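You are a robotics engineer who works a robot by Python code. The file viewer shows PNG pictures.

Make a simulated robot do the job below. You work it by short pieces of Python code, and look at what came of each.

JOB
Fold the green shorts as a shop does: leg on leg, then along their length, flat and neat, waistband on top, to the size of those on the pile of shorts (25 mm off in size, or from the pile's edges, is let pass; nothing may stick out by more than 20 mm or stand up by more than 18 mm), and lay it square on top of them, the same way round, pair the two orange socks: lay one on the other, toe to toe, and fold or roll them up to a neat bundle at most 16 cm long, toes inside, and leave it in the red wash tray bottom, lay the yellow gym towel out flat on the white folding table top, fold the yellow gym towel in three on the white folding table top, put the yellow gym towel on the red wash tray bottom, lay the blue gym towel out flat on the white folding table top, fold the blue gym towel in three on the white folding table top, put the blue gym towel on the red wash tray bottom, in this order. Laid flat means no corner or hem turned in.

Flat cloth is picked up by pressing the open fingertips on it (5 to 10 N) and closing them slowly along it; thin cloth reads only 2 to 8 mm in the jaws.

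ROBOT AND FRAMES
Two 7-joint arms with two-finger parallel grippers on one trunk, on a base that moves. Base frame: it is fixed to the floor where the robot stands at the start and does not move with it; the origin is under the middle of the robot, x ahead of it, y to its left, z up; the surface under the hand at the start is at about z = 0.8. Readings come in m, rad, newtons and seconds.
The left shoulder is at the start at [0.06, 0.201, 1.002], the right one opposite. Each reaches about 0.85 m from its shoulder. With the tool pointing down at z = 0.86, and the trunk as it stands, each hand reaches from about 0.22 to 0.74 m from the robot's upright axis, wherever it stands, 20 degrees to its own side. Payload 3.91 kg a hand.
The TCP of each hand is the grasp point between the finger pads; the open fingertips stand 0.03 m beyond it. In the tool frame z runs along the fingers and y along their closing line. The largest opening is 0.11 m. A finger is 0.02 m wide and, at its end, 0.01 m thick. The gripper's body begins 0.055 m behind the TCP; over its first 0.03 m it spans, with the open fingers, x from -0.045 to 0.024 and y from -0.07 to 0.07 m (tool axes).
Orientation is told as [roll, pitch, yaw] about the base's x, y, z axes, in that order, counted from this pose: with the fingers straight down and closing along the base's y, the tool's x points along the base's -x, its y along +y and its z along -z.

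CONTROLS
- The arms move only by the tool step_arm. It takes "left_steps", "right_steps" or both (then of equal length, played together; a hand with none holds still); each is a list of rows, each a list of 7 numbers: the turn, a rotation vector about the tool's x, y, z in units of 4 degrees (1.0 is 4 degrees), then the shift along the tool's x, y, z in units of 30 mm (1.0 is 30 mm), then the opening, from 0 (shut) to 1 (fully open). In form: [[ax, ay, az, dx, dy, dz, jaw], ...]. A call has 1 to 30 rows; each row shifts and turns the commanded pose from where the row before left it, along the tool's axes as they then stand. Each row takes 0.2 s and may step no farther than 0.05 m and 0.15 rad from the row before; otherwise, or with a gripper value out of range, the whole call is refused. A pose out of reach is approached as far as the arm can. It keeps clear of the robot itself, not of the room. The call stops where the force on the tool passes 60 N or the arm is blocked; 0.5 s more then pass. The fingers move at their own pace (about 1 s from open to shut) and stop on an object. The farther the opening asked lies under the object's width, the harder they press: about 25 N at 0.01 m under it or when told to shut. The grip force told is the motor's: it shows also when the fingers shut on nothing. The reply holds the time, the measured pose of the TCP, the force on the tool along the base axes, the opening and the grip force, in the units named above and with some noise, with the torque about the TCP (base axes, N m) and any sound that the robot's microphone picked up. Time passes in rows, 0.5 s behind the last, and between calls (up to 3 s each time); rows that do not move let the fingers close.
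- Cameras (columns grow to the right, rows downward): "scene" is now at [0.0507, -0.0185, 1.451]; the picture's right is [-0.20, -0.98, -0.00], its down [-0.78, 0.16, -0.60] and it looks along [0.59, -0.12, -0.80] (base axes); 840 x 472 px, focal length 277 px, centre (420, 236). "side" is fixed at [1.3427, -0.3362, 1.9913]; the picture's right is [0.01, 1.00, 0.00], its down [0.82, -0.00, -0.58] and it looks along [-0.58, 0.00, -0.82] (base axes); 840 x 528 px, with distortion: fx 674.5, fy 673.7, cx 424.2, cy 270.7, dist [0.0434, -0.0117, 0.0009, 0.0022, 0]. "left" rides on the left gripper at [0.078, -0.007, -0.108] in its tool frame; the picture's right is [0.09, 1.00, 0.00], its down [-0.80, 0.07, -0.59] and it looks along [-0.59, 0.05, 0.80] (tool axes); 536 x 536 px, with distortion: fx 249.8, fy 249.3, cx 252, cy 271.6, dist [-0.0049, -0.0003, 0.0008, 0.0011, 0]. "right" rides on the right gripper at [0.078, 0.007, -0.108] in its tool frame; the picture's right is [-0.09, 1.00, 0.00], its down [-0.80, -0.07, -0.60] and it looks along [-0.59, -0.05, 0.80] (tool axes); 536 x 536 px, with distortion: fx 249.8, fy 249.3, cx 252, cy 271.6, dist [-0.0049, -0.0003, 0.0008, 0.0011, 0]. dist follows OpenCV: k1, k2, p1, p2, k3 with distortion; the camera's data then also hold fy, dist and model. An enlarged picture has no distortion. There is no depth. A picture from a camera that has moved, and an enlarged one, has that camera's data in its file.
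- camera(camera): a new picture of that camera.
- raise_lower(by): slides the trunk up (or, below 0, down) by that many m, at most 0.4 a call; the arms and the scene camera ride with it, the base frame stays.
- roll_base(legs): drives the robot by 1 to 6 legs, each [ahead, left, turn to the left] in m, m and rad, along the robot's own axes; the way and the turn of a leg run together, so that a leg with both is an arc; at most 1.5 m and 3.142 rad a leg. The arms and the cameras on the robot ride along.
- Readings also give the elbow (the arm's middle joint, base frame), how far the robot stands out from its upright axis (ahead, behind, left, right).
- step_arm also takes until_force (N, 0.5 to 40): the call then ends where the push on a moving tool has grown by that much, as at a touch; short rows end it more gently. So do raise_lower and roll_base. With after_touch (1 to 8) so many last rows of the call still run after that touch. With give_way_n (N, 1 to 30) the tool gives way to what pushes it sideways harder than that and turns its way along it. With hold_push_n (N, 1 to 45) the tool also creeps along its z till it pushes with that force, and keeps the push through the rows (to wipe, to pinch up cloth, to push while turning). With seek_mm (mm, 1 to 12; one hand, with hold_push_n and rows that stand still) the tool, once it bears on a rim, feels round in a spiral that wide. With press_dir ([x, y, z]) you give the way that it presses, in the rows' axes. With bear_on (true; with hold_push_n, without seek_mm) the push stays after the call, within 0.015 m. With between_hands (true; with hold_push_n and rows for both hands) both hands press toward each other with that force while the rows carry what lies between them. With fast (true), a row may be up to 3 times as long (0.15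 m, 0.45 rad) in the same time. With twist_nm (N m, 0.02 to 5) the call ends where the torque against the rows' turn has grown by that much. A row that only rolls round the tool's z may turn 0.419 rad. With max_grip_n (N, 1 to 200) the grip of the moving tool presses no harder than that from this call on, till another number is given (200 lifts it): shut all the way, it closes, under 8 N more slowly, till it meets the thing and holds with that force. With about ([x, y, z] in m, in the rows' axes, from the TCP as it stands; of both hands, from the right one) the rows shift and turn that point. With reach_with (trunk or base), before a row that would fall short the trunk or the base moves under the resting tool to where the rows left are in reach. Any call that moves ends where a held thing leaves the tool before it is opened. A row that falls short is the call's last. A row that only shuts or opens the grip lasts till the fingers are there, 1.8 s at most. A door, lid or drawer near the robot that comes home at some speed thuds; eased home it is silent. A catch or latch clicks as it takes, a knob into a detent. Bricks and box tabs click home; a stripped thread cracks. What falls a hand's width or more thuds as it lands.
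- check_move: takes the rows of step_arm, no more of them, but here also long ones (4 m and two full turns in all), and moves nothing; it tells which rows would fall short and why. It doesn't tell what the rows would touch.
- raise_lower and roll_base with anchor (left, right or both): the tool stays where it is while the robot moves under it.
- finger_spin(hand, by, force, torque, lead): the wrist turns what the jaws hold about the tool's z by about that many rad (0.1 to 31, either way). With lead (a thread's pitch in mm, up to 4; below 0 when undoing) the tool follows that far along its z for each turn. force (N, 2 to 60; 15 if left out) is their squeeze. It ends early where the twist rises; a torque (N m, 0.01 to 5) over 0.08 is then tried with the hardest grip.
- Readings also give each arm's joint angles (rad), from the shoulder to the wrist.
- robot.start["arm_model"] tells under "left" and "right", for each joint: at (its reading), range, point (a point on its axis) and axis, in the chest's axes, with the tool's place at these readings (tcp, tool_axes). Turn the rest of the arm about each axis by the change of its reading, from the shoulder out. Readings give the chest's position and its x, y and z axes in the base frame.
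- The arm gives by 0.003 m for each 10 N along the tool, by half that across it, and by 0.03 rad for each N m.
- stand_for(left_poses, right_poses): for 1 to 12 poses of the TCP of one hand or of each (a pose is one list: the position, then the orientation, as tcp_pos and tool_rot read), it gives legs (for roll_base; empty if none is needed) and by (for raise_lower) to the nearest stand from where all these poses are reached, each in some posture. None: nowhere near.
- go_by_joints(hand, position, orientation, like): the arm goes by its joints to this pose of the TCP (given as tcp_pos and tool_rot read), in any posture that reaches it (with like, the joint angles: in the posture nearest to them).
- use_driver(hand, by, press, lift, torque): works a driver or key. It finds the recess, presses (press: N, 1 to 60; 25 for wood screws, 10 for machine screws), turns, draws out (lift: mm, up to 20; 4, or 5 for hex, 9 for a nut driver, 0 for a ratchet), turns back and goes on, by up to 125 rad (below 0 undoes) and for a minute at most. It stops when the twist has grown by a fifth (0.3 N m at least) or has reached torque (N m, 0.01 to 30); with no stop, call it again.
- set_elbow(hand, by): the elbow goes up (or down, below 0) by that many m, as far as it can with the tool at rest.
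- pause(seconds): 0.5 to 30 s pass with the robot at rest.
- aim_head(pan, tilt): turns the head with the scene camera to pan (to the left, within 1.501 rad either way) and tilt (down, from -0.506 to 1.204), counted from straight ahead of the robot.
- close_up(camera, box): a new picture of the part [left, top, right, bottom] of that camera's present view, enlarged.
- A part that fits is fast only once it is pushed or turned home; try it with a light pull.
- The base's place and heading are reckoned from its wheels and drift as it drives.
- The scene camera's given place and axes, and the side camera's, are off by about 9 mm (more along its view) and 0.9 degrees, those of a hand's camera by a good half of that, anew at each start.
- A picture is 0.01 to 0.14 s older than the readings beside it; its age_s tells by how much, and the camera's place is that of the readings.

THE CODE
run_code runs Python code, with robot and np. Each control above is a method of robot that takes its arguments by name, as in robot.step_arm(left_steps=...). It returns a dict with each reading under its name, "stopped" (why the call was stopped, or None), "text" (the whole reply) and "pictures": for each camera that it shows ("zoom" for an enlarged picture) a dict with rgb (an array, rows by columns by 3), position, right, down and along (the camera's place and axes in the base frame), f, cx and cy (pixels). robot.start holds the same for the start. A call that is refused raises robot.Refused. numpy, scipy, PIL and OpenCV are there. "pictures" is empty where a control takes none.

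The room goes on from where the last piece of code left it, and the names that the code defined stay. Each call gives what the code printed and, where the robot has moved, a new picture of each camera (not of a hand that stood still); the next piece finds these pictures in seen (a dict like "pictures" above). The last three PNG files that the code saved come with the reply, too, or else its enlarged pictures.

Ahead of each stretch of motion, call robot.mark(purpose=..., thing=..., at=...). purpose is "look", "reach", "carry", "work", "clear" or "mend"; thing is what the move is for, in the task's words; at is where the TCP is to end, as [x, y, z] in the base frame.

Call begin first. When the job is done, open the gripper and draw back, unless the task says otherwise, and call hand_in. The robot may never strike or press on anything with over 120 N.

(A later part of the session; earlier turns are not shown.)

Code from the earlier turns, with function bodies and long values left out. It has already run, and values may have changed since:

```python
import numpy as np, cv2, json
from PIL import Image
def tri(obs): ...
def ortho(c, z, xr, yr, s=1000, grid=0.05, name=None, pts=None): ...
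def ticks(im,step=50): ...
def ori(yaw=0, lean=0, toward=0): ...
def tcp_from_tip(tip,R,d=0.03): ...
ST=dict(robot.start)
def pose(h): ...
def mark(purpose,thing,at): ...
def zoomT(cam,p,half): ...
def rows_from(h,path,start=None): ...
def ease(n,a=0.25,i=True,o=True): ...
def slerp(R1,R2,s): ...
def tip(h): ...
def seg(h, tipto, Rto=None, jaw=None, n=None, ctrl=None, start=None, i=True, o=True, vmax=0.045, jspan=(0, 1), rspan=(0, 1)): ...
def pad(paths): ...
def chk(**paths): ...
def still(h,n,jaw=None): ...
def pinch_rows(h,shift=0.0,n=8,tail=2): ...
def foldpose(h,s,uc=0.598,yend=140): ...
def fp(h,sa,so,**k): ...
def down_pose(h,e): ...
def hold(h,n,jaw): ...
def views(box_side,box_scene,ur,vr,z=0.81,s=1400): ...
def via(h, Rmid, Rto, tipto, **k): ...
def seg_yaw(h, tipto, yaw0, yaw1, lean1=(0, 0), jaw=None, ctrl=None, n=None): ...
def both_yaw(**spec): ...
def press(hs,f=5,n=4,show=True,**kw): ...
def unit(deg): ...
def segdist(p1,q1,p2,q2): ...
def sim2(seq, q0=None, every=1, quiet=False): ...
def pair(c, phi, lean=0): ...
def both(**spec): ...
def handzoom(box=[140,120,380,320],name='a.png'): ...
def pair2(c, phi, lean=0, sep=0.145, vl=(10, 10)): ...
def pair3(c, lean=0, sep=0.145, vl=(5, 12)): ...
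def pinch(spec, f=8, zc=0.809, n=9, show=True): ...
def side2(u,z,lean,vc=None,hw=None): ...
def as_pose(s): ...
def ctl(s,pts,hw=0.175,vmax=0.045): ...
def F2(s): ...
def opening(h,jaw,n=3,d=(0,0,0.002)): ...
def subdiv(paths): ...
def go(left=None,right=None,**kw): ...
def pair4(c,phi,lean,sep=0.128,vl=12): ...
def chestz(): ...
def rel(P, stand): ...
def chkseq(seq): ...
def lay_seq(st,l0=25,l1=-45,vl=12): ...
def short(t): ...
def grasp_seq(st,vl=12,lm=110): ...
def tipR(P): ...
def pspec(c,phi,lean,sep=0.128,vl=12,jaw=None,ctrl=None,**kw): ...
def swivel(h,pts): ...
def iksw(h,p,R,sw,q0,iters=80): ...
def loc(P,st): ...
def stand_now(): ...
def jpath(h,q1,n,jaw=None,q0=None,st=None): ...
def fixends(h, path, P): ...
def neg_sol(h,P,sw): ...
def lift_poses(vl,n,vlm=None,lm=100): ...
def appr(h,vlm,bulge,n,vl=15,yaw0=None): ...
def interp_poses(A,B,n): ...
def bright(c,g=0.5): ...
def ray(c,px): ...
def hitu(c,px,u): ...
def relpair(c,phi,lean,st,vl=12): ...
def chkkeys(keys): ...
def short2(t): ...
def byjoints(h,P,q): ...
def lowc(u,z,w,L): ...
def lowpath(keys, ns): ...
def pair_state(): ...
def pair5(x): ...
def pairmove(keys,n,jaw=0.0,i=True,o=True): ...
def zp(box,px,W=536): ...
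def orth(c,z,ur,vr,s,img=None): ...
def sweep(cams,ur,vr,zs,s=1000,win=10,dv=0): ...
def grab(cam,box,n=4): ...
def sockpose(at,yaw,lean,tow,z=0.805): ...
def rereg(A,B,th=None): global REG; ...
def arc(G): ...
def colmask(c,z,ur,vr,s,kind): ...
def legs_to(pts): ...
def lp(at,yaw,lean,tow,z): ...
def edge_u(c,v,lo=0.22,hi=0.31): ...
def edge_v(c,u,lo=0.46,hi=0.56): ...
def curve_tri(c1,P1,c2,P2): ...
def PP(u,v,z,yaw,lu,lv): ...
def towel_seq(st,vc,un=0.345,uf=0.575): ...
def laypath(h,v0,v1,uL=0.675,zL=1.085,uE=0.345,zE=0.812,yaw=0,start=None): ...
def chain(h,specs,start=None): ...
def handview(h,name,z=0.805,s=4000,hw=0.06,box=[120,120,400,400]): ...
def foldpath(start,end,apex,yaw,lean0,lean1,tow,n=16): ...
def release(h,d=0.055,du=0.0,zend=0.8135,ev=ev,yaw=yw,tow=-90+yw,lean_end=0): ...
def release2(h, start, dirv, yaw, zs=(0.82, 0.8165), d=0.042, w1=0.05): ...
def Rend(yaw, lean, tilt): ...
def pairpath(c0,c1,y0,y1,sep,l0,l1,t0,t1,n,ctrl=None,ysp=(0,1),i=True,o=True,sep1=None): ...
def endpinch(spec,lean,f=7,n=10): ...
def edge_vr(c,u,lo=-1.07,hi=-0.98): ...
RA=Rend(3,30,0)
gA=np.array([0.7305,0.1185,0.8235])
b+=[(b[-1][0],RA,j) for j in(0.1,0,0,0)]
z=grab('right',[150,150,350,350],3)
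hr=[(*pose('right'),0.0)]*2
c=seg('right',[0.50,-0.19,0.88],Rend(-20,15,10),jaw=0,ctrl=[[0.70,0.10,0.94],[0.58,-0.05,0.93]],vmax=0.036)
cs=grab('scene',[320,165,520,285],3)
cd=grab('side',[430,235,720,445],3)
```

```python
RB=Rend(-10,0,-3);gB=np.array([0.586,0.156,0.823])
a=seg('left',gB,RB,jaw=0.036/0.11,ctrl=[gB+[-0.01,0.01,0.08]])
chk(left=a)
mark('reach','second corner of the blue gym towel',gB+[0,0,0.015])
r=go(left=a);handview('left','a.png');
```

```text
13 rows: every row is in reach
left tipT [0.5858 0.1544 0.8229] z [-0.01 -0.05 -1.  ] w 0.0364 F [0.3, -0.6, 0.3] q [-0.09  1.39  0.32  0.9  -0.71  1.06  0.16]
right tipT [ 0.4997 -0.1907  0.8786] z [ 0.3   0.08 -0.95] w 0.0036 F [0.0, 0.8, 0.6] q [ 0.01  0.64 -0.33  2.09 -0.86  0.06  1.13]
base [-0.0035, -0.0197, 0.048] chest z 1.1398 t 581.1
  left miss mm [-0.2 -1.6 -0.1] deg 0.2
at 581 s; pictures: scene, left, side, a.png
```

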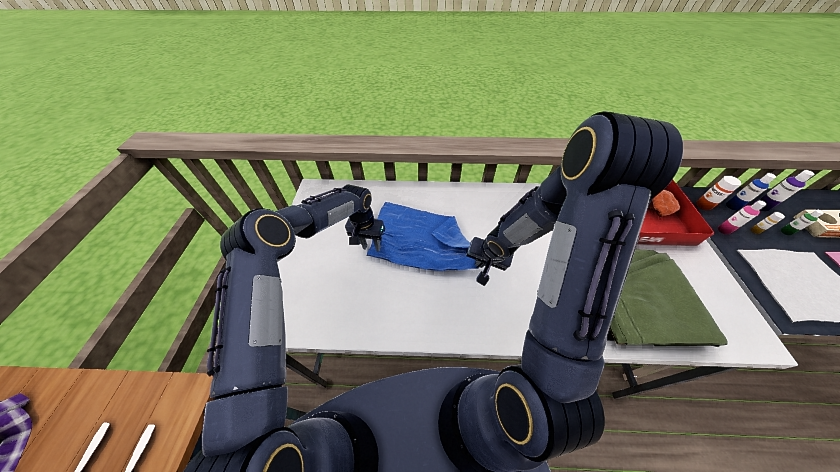

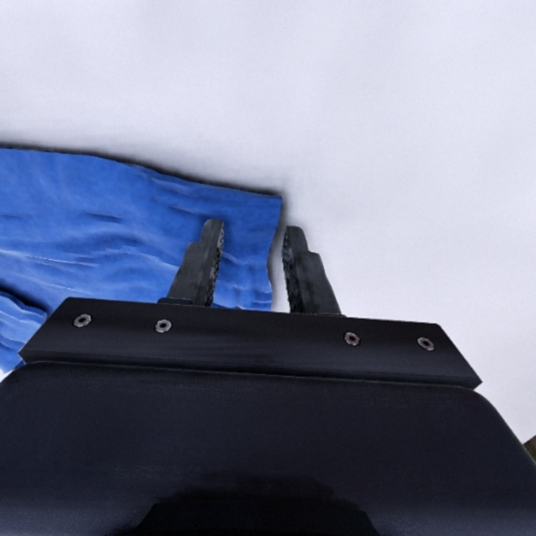

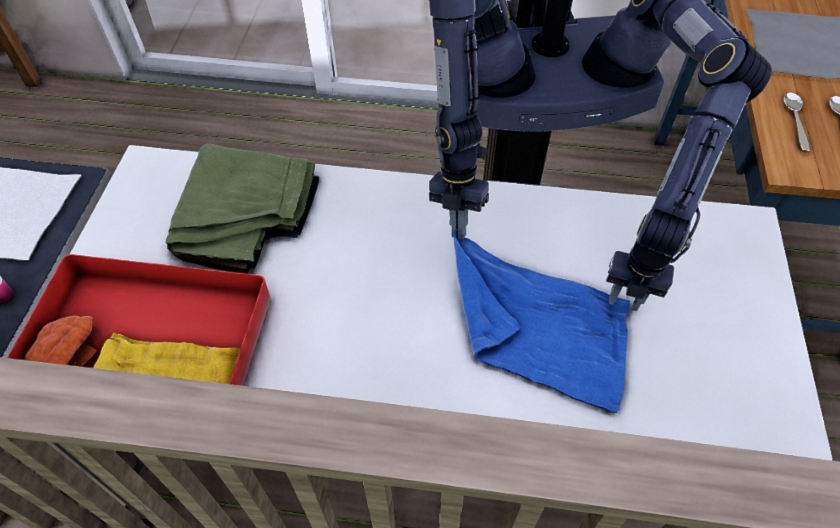

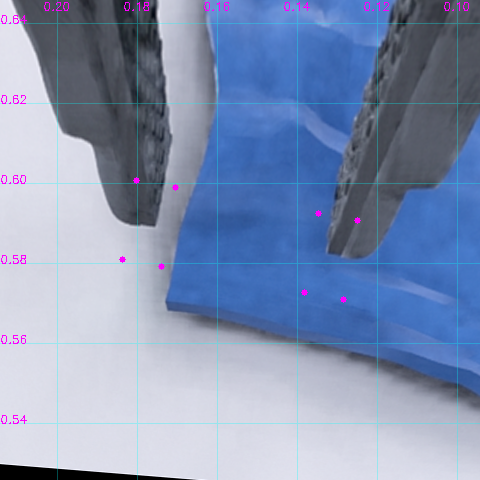

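```python
r=pinch({'left':dict(at=(0.585,0.154),R=RB,w=0.036,shift=-0.014,ctrl=[],z=0.808)},f=7,n=9)
z=grab('left',[170,150,340,320],2);Image.fromarray(bright(z,0.6)).save('a.png')
tL,tR=tip('left'),tip('right')
U_=both(left=dict(tipto=[0.675,0.209,1.10],Rto=Rend(0,25,-15),jaw=0,ctrl=[tL+[0,0.01,0.15]],vmax=0.035),right=dict(tipto=[0.675,-0.149,1.10],Rto=Rend(0,25,30),jaw=0,ctrl=[tR+[0.04,0,0.10]],vmax=0.035))
print([round(float(np.linalg.norm(tipR(a)[0]-tipR(b)[0])),3) for a,b in zip(U_['left'],U_['right'])])
chk(**U_)
```

```text
pressed [('left', array([0.5852, 0.154 , 0.8022]), [0.5, 1.0, 7.4])]
left tipT [0.5837 0.1404 0.8031] z [-0.01 -0.05 -1.  ] w 0.0043 F [0.7, 1.5, 6.2] q [-0.09  1.44  0.33  0.88 -0.74  1.04  0.19]
right tipT [ 0.4996 -0.1906  0.8786] z [ 0.3   0.08 -0.95] w 0.0036 F [-0.2, 0.5, 0.6] q [ 0.01  0.64 -0.34  2.09 -0.86  0.06  1.13]
base [-0.0035, -0.0197, 0.048] chest z 1.1404 t 585.8
grip [25.1]
[0.349, 0.349, 0.347, 0.346, 0.346, 0.346, 0.347, 0.349, 0.351, 0.354, 0.356, 0.357, 0.358]
13 rows: every row is in reach
at 586 s; pictures: scene, left, side, a.png
```

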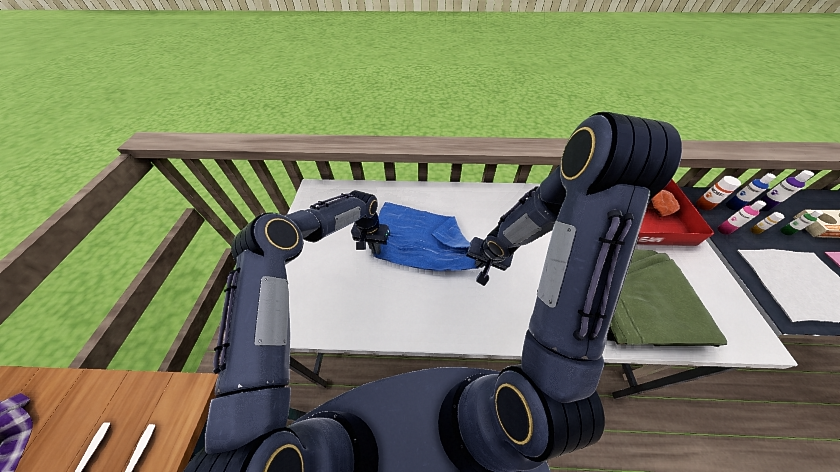

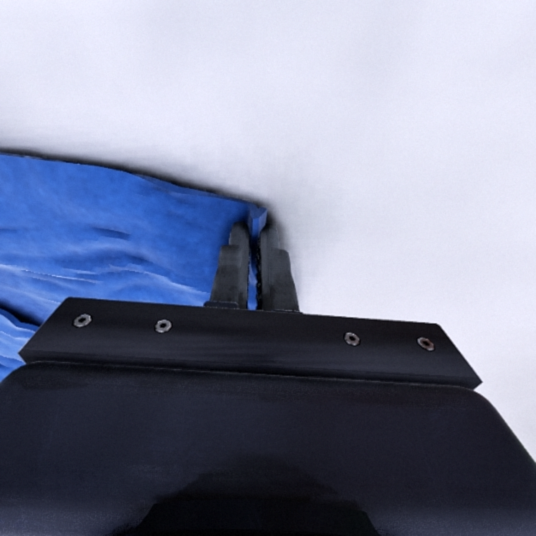

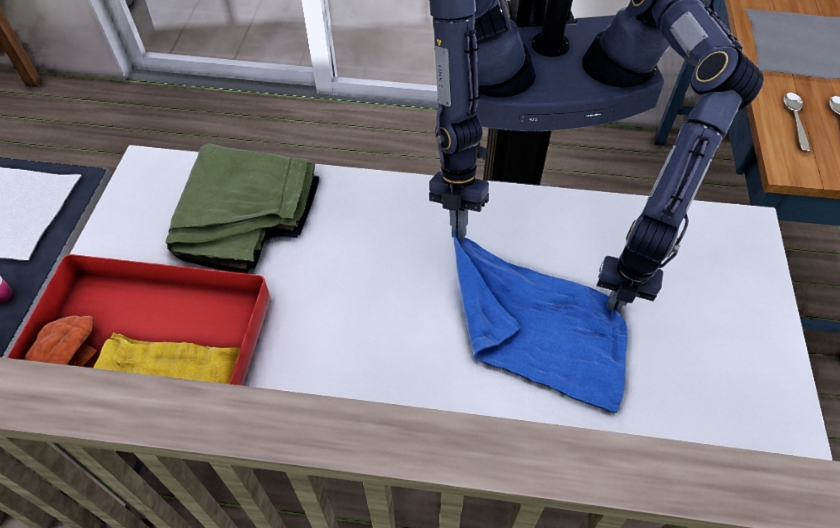

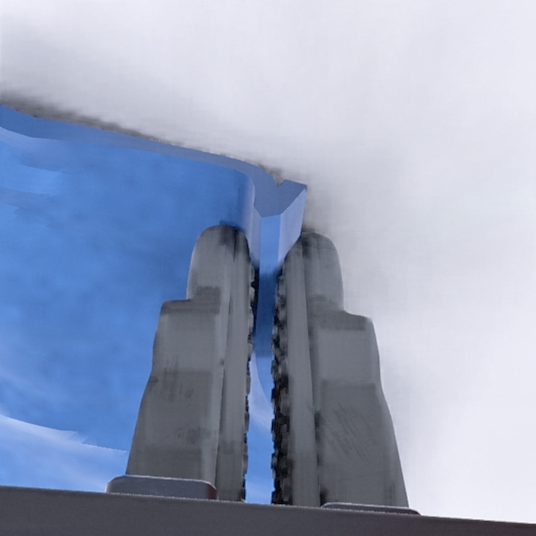

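```python
mark('work','lay the blue gym towel out flat',U_['left'][-1][0])
r=go(**U_);print(ST['right_gripper_force'],ST['left_gripper_force'])
cs=grab('scene',[270,130,520,270],3);cd=grab('side',[430,170,740,365],3)
Image.fromarray(ticks(bright(cs,0.6))).save('a.png');Image.fromarray(ticks(bright(cd,0.6))).save('b.png')
```

```text
left tipT [0.6738 0.2088 1.0972] z [ 0.41 -0.26 -0.87] w 0.0043 F [0.6, -0.4, 0.1] q [ 0.02  1.01  0.56  0.81 -0.57  1.09  0.04]
right tipT [ 0.6756 -0.149   1.0999] z [ 0.37  0.5  -0.78] w 0.0036 F [-0.3, 0.7, 0.2] q [ 0.75  0.66  0.83  1.34 -0.38  0.84  0.06]
base [-0.0035, -0.0197, 0.048] chest z 1.1404 t 589.4
  left miss mm [-1.2 -0.  -2.9] deg 0.5
  right miss mm [ 0.5 -0.  -0.1] deg 0.3
7.1 24.8
at 590 s; pictures: scene, right, left, side, a.png, b.png
```

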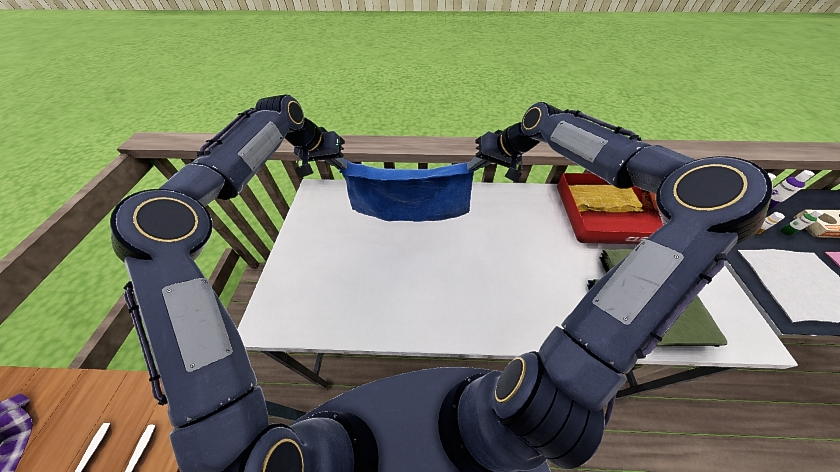

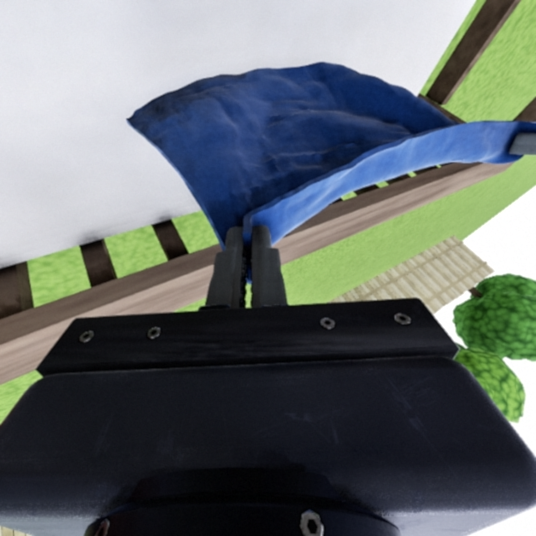

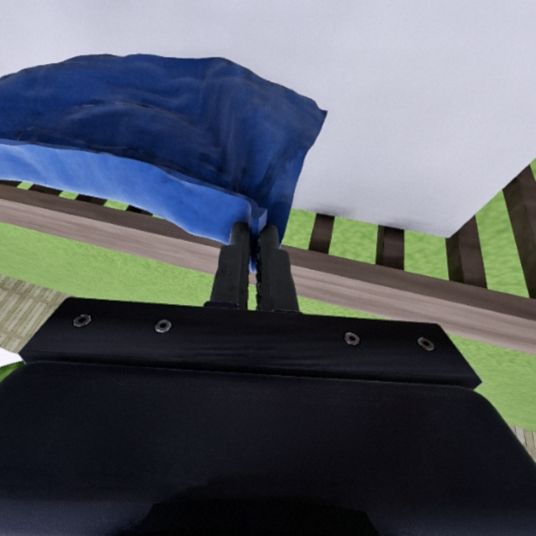

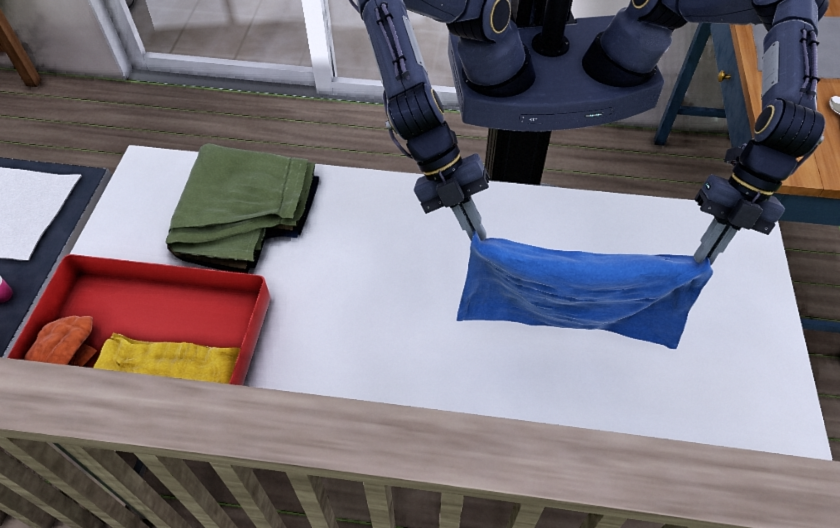

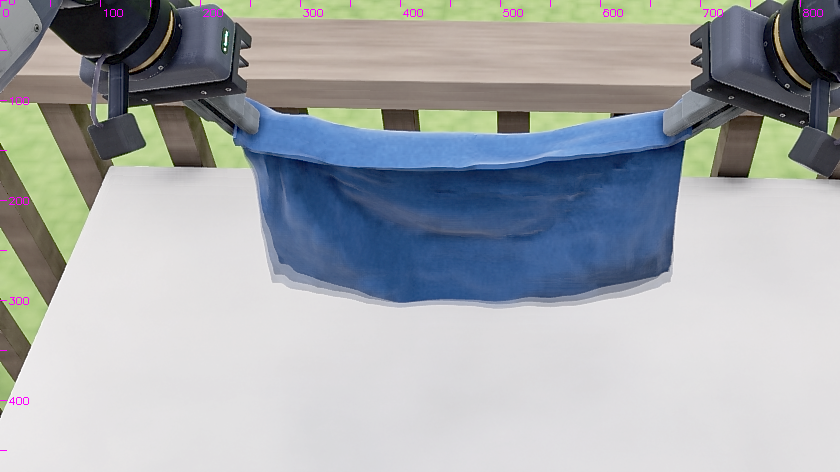

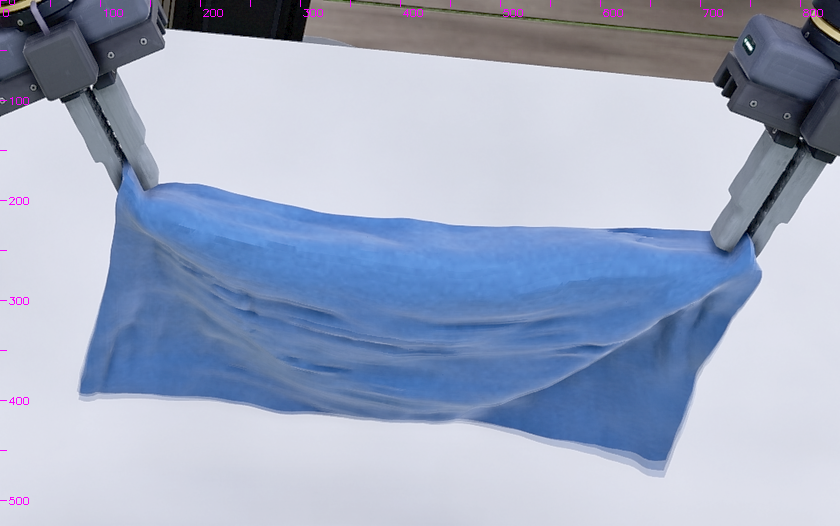

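```python
def lay2(h,v1,t0,t1,uE=0.346,zE=0.842,n=20):
    P0=tip(h);P1=np.array([0.425,v1,0.852]);P2=np.array([uE,v1,zE]);L1=np.linalg.norm(P1-P0);L2=np.linalg.norm(P2-P1);out=[]
    for s in np.clip(ease(n,a=0.15),0,1):
        d=s*(L1+L2);p=P0+(P1-P0)*d/L1 if d<L1 else P1+(P2-P1)*(d-L1)/L2
        Q=Rend(0,25-30*s,t0+(t1-t0)*s);out.append((tcp_from_tip(p,Q),Q,0.0))
    return out
pl=lay2('left',0.211,-15,-5);pr=lay2('right',-0.152,30,12)
chk(left=pl,right=pr)
```

```text
20 rows: every row is in reach
at 592 s; pictures: scene, side
```

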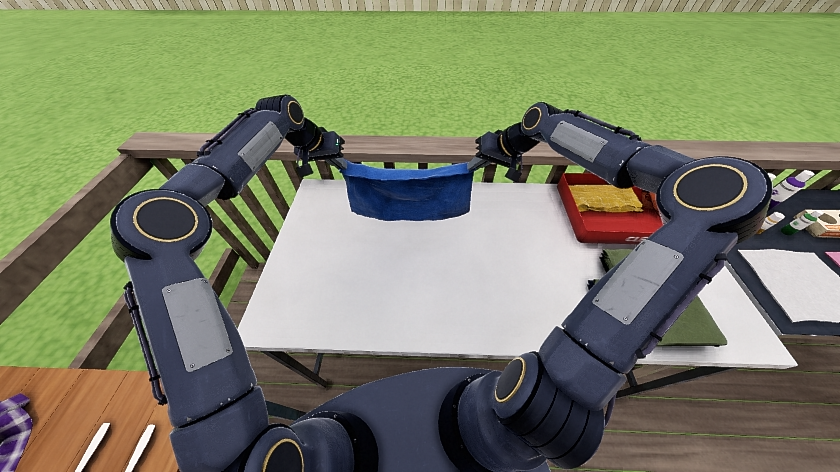

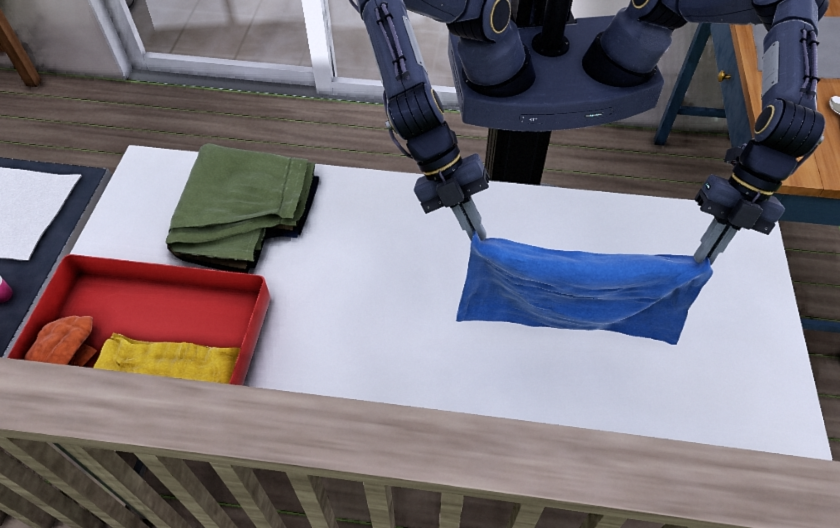

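```python
mark('work','lay the blue gym towel out flat',pl[-1][0])
r=go(left=pl,right=pr)
cs=grab('scene',[300,220,500,340],3);cd=grab('side',[440,170,720,345],3)
Image.fromarray(ticks(bright(cs,0.6))).save('a.png');Image.fromarray(ticks(bright(cd,0.6))).save('b.png')
```

```text
left tipT [0.3446 0.2103 0.8434] z [-0.09 -0.09 -0.99] w 0.0043 F [0.3, -1.0, 0.3] q [ 0.1   0.88  0.2   1.95 -0.81  0.61  0.55]
right tipT [ 0.3462 -0.1535  0.8413] z [-0.08  0.21 -0.97] w 0.0036 F [0.0, 1.1, 0.8] q [ 0.4   0.68  0.1   2.28 -0.88  0.25  0.79]
base [-0.0035, -0.0197, 0.048] chest z 1.141 t 596.7
  left miss mm [-1.4 -0.7  1.4] deg 0.2
  right miss mm [ 0.1 -1.5 -0.7] deg 0.1
at 597 s; pictures: scene, right, left, side, a.png, b.png
```

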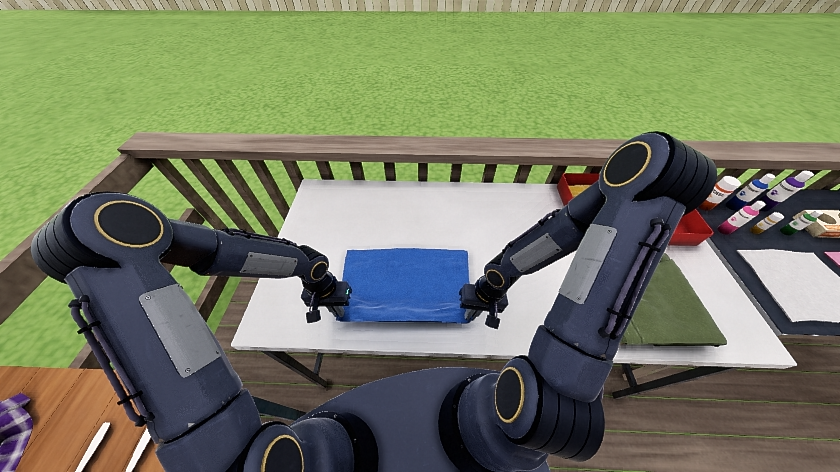

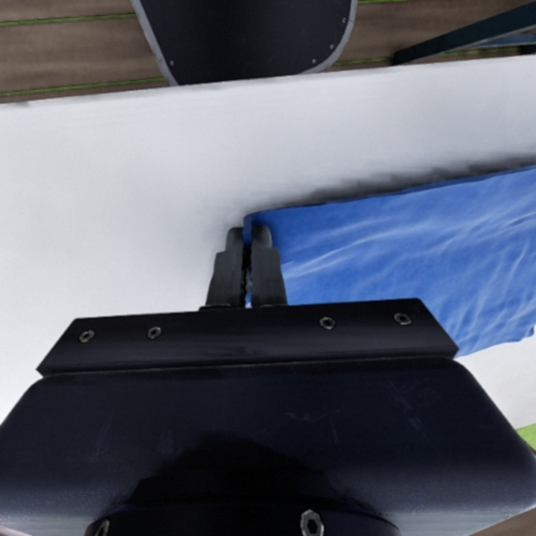

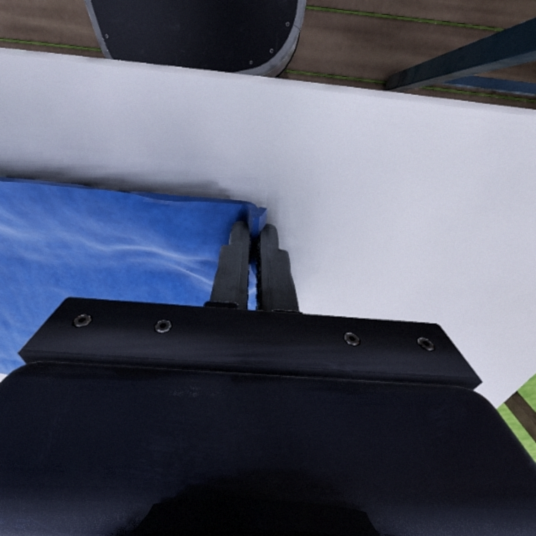

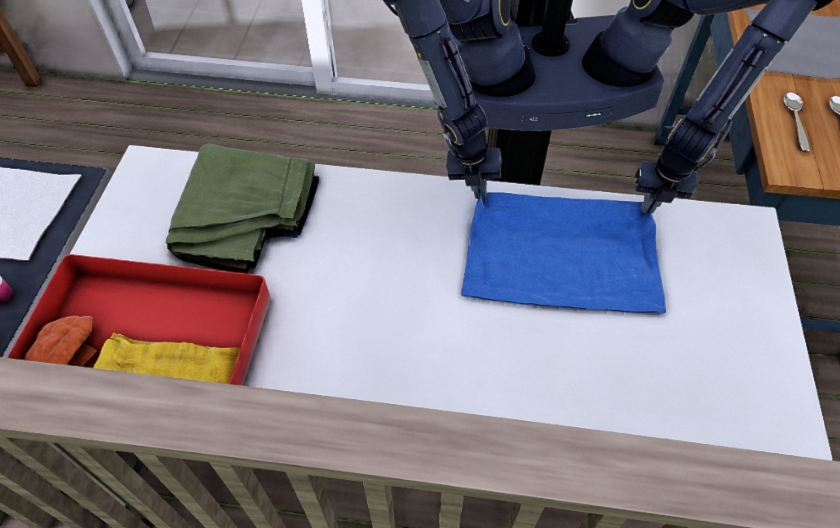

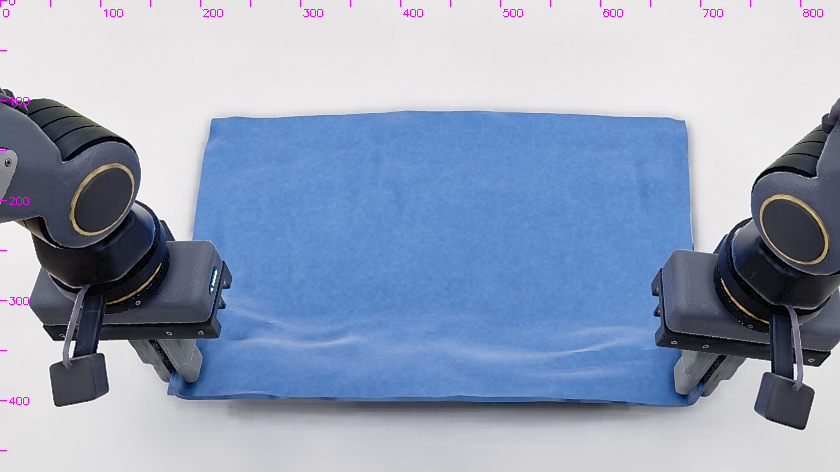

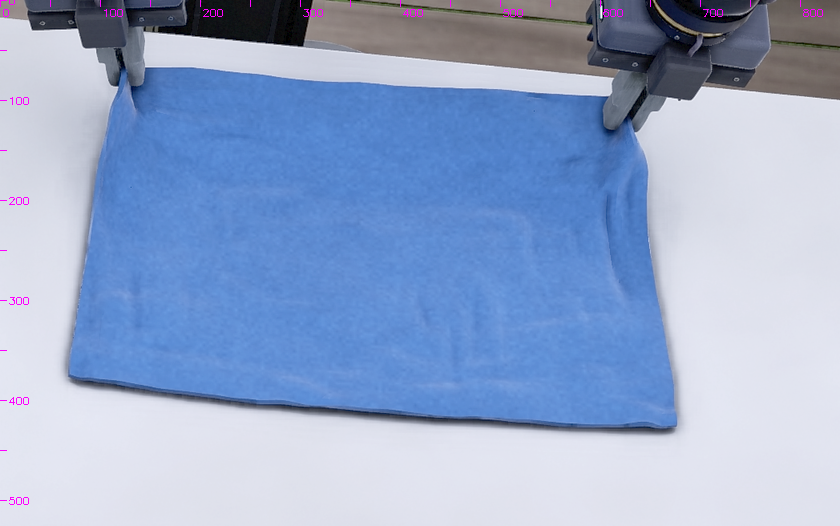

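```python
mark('clear','blue gym towel',[0.342,0.29,0.85])
P={}
for h,sg,tl in(('left',1,-5),('right',-1,12)):
    t=tip(h);e=np.array([0.341,t[1],0.812])
    a=seg(h,e,Rend(0,0,tl),jaw=0,n=4)
    a+=release2(h,a[-1],np.array([0,sg*1.,0]),0,zs=(0.8135,0.8095),d=0.046,w1=0.045)
    P[h]=a
chk(**P)
r=go(**P)
cs=grab('scene',[310,225,500,335],3);cd=grab('side',[440,170,720,345],3)
ortho(cs,0.805,(0.29,0.66),(-0.23,0.29),1600,name='a.png');Image.fromarray(ticks(bright(cd,0.6))).save('b.png')
```

```text
14 rows: every row is in reach
left tipT [0.342  0.281  0.8089] z [-0. -0. -1.] w 0.045 F [0.0, -0.1, -0.3] q [ 0.12  0.89 -0.    1.97 -0.98  0.42  0.57]
right tipT [ 0.3413 -0.225   0.8101] z [ 0.  0. -1.] w 0.045 F [0.0, 0.5, 0.6] q [-0.07  0.86 -0.58  2.33 -0.9  -0.12  0.83]
base [-0.0035, -0.0197, 0.048] chest z 1.141 t 605.5
  left miss mm [ 1.1 -0.2 -0.6] deg 0.2
  right miss mm [ 0.3 -0.4  0.6] deg 0.2
at 606 s; pictures: scene, right, left, side, a.png, b.png
```

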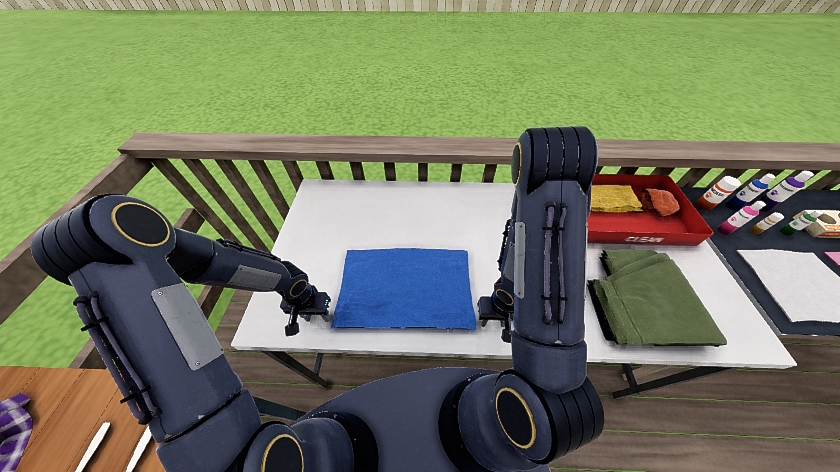

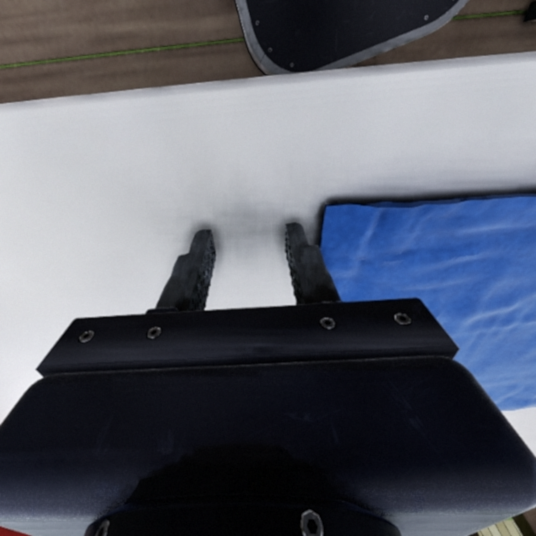

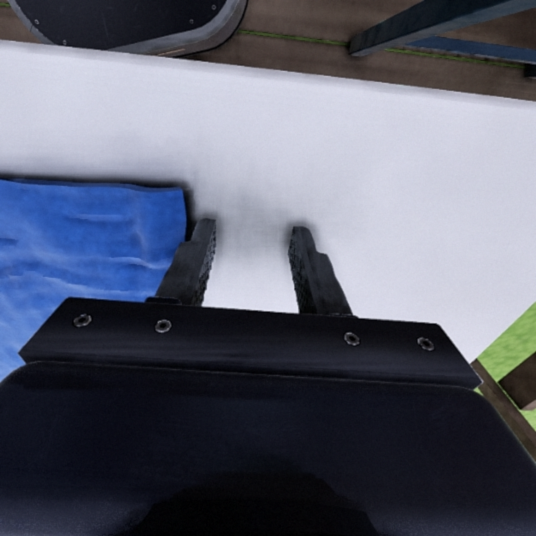

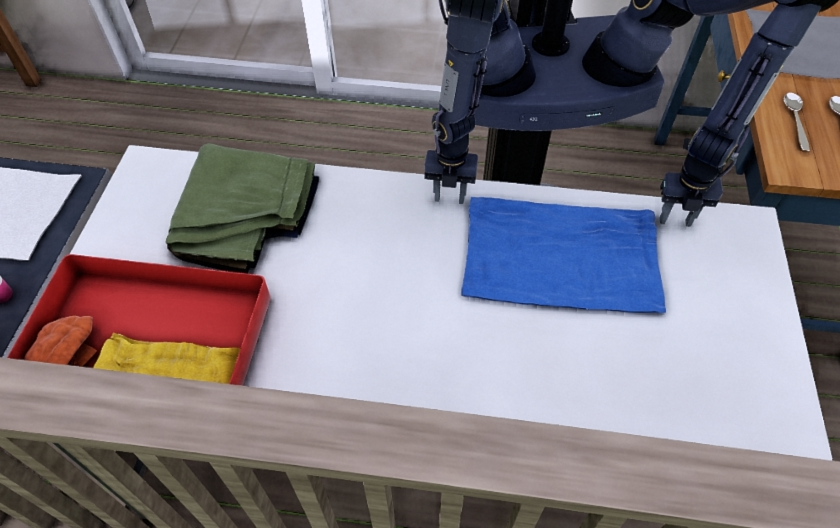

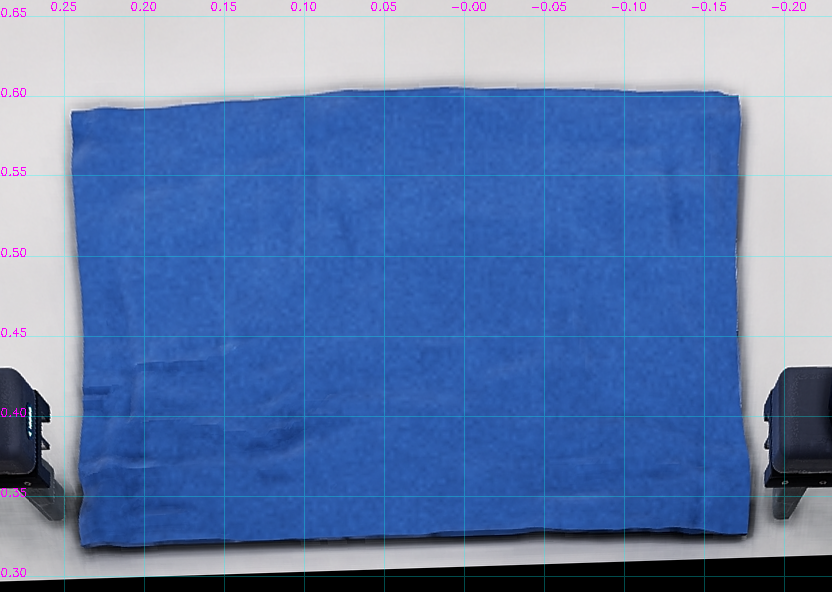

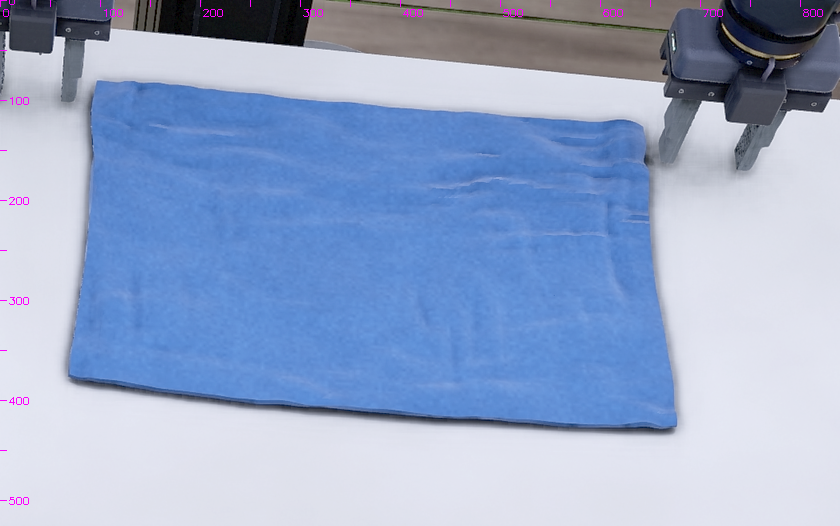

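```python
yw=1.3;ev=np.array([-np.sin(np.radians(yw)),np.cos(np.radians(yw)),0])
gN=np.array([0.349,-0.177,0.809]);gF=np.array([0.579,-0.171,0.809])
Rg=ori(yw,3,90+yw)
aL=seg('left',gN+ev*0.014+[0,0,0.012],Rg,jaw=0.036/0.11,ctrl=[[0.345,0.27,0.90],gN+ev*0.014+[0,0.03,0.10]])
aR=seg('right',gF+ev*0.014+[0,0,0.012],Rg,jaw=0.036/0.11,ctrl=[[0.35,-0.23,0.89],gF+ev*0.014+[0,0,0.08]],n=len(aL)-3)
print(len(aL));chk(left=aL,right=aR)
fL=foldpath(gN+ev*0.027,gN+ev*0.231+[0,0,0.009],0.078,yw,-3,30,-90+yw,n=12);fR=foldpath(gF+ev*0.027,gF+ev*0.231+[0,0,0.009],0.078,yw,-3,30,-90+yw,n=12)
pp=pad(dict(left=aL,right=aR))
chk(left=pp['left'][::-3][::-1]+fL+release2('left',fL[-1],ev,yw)[1::2],right=pp['right'][::-3][::-1]+fR+release2('right',fR[-1],ev,yw)[1::2])
```

```text
19
19 rows: every row is in reach
24 rows: every row is in reach
at 606 s; pictures: scene, side
```

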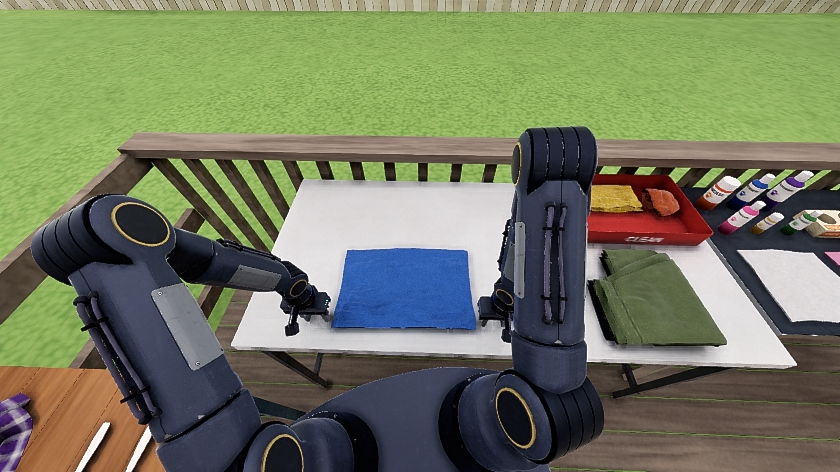

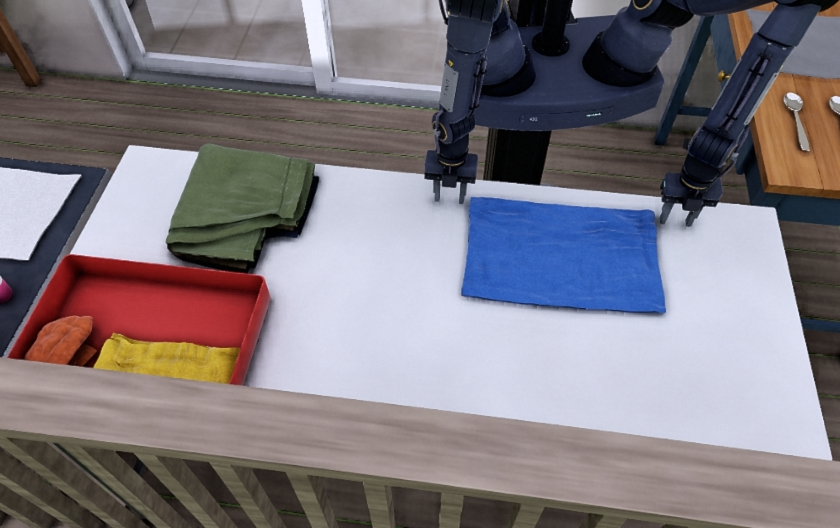

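```python
mark('reach','right corners of the blue gym towel',gN+[0,0.014,0.03])
r=go(left=aL,right=aR)
handview('left','a.png');handview('right','b.png');
```

```text
left tipT [ 0.3487 -0.163   0.8203] z [-0.    0.05 -1.  ] w 0.036 F [0.3, -0.5, 0.1] q [-0.83  1.41  0.25  1.36 -0.69  0.84  1.28]
right tipT [ 0.5787 -0.1572  0.8213] z [-0.    0.05 -1.  ] w 0.036 F [0.2, 0.3, 0.5] q [ 0.29  0.98  0.1   1.47 -0.61  0.7   0.46]
base [-0.0035, -0.0198, 0.048] chest z 1.1403 t 610.3
  left miss mm [ 0.   0.1 -0.7] deg 0.1
  right miss mm [-0.  -0.1  0.3] deg 0.3
at 610 s; pictures: scene, right, left, side, a.png, b.png
```

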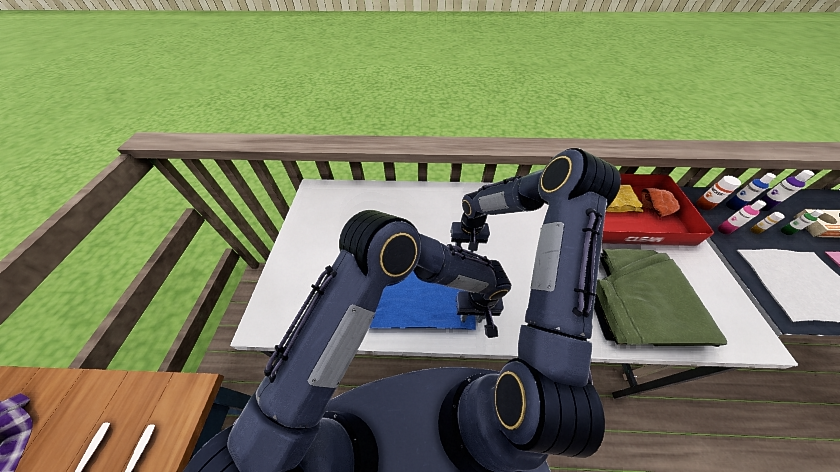

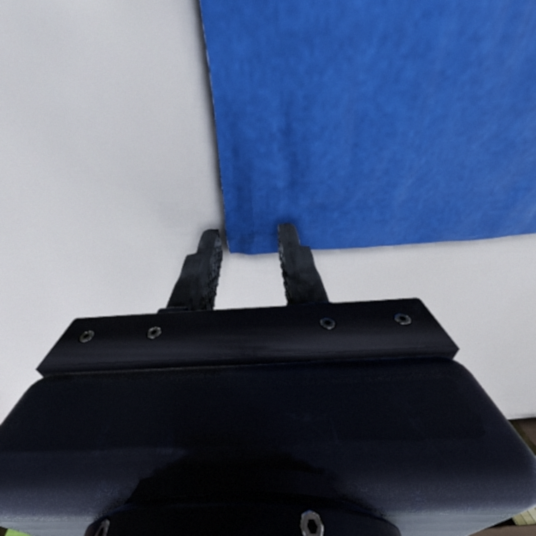

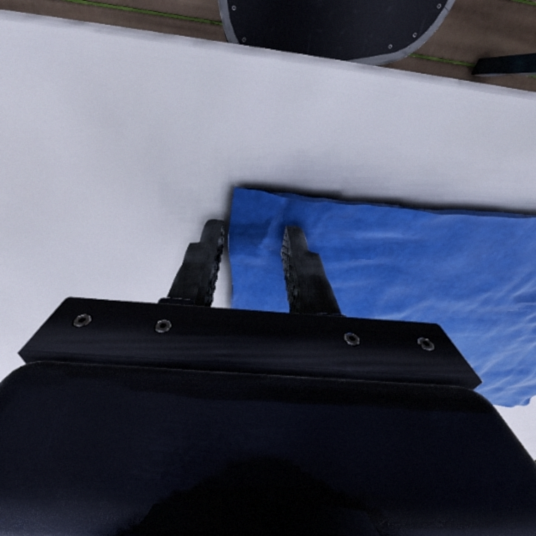

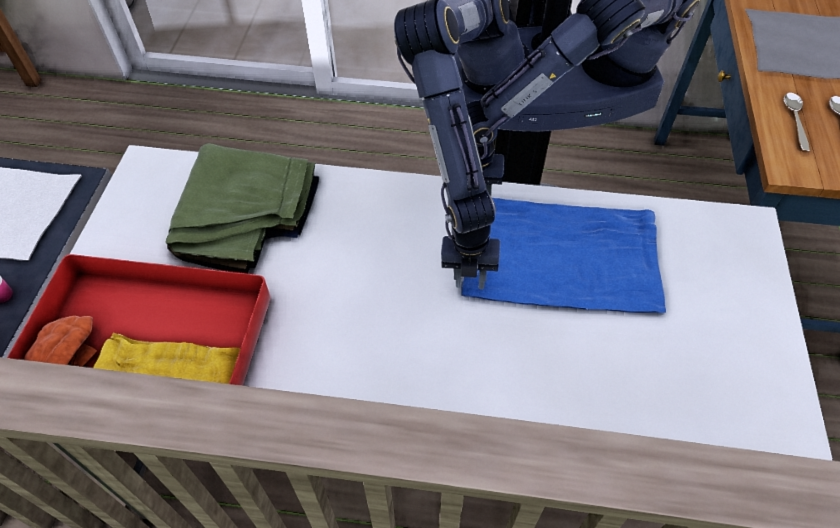

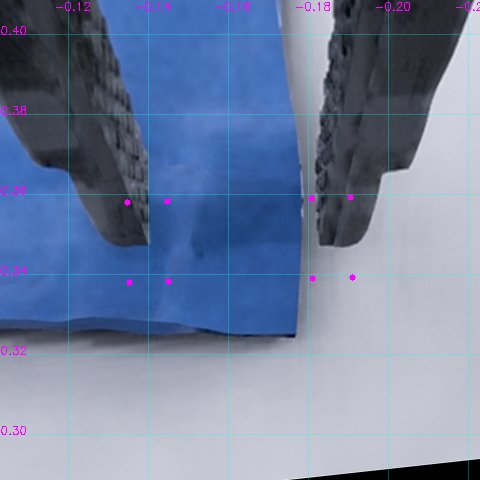

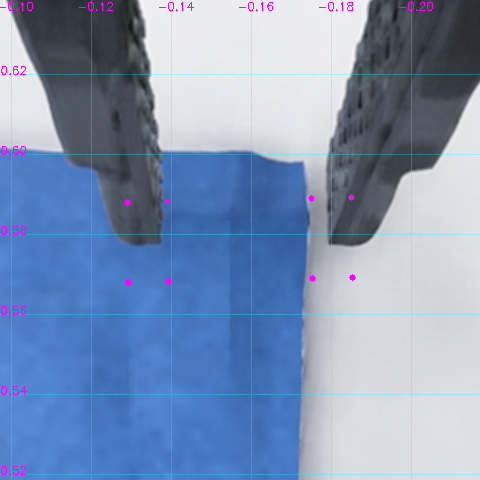

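```python
r=pinch({'left':dict(at=(0.347,-0.164),R=Rg,w=0.036,shift=0.014,ctrl=[],z=0.808),'right':dict(at=(0.579,-0.160),R=Rg,w=0.036,shift=0.014,ctrl=[],z=0.808)},f=7,n=9)
c1=grab('right',[180,170,320,310],2);c2=grab('left',[180,170,320,310],2)
Image.fromarray(np.hstack([bright(c1,0.6),bright(c2,0.6)])).save('a.png')
```

```text
pressed [('left', array([ 0.3469, -0.1634,  0.8022]), [0.9, -0.1, 6.3]), ('right', array([ 0.5794, -0.1594,  0.8021]), [-0.9, -0.6, 7.1])]
left tipT [ 0.3467 -0.1512  0.8029] z [-0.    0.05 -1.  ] w 0.0043 F [0.3, -2.0, 6.8] q [-0.82  1.43  0.22  1.39 -0.7   0.78  1.28]
right tipT [ 0.5791 -0.1455  0.8028] z [ 0.    0.05 -1.  ] w 0.0043 F [-1.2, -1.3, 8.3] q [ 0.27  1.03  0.09  1.44 -0.61  0.68  0.47]
base [-0.0035, -0.0198, 0.048] chest z 1.1403 t 615.2
grip [25.3, 24.8]
at 615 s; pictures: scene, right, left, side, a.png
```

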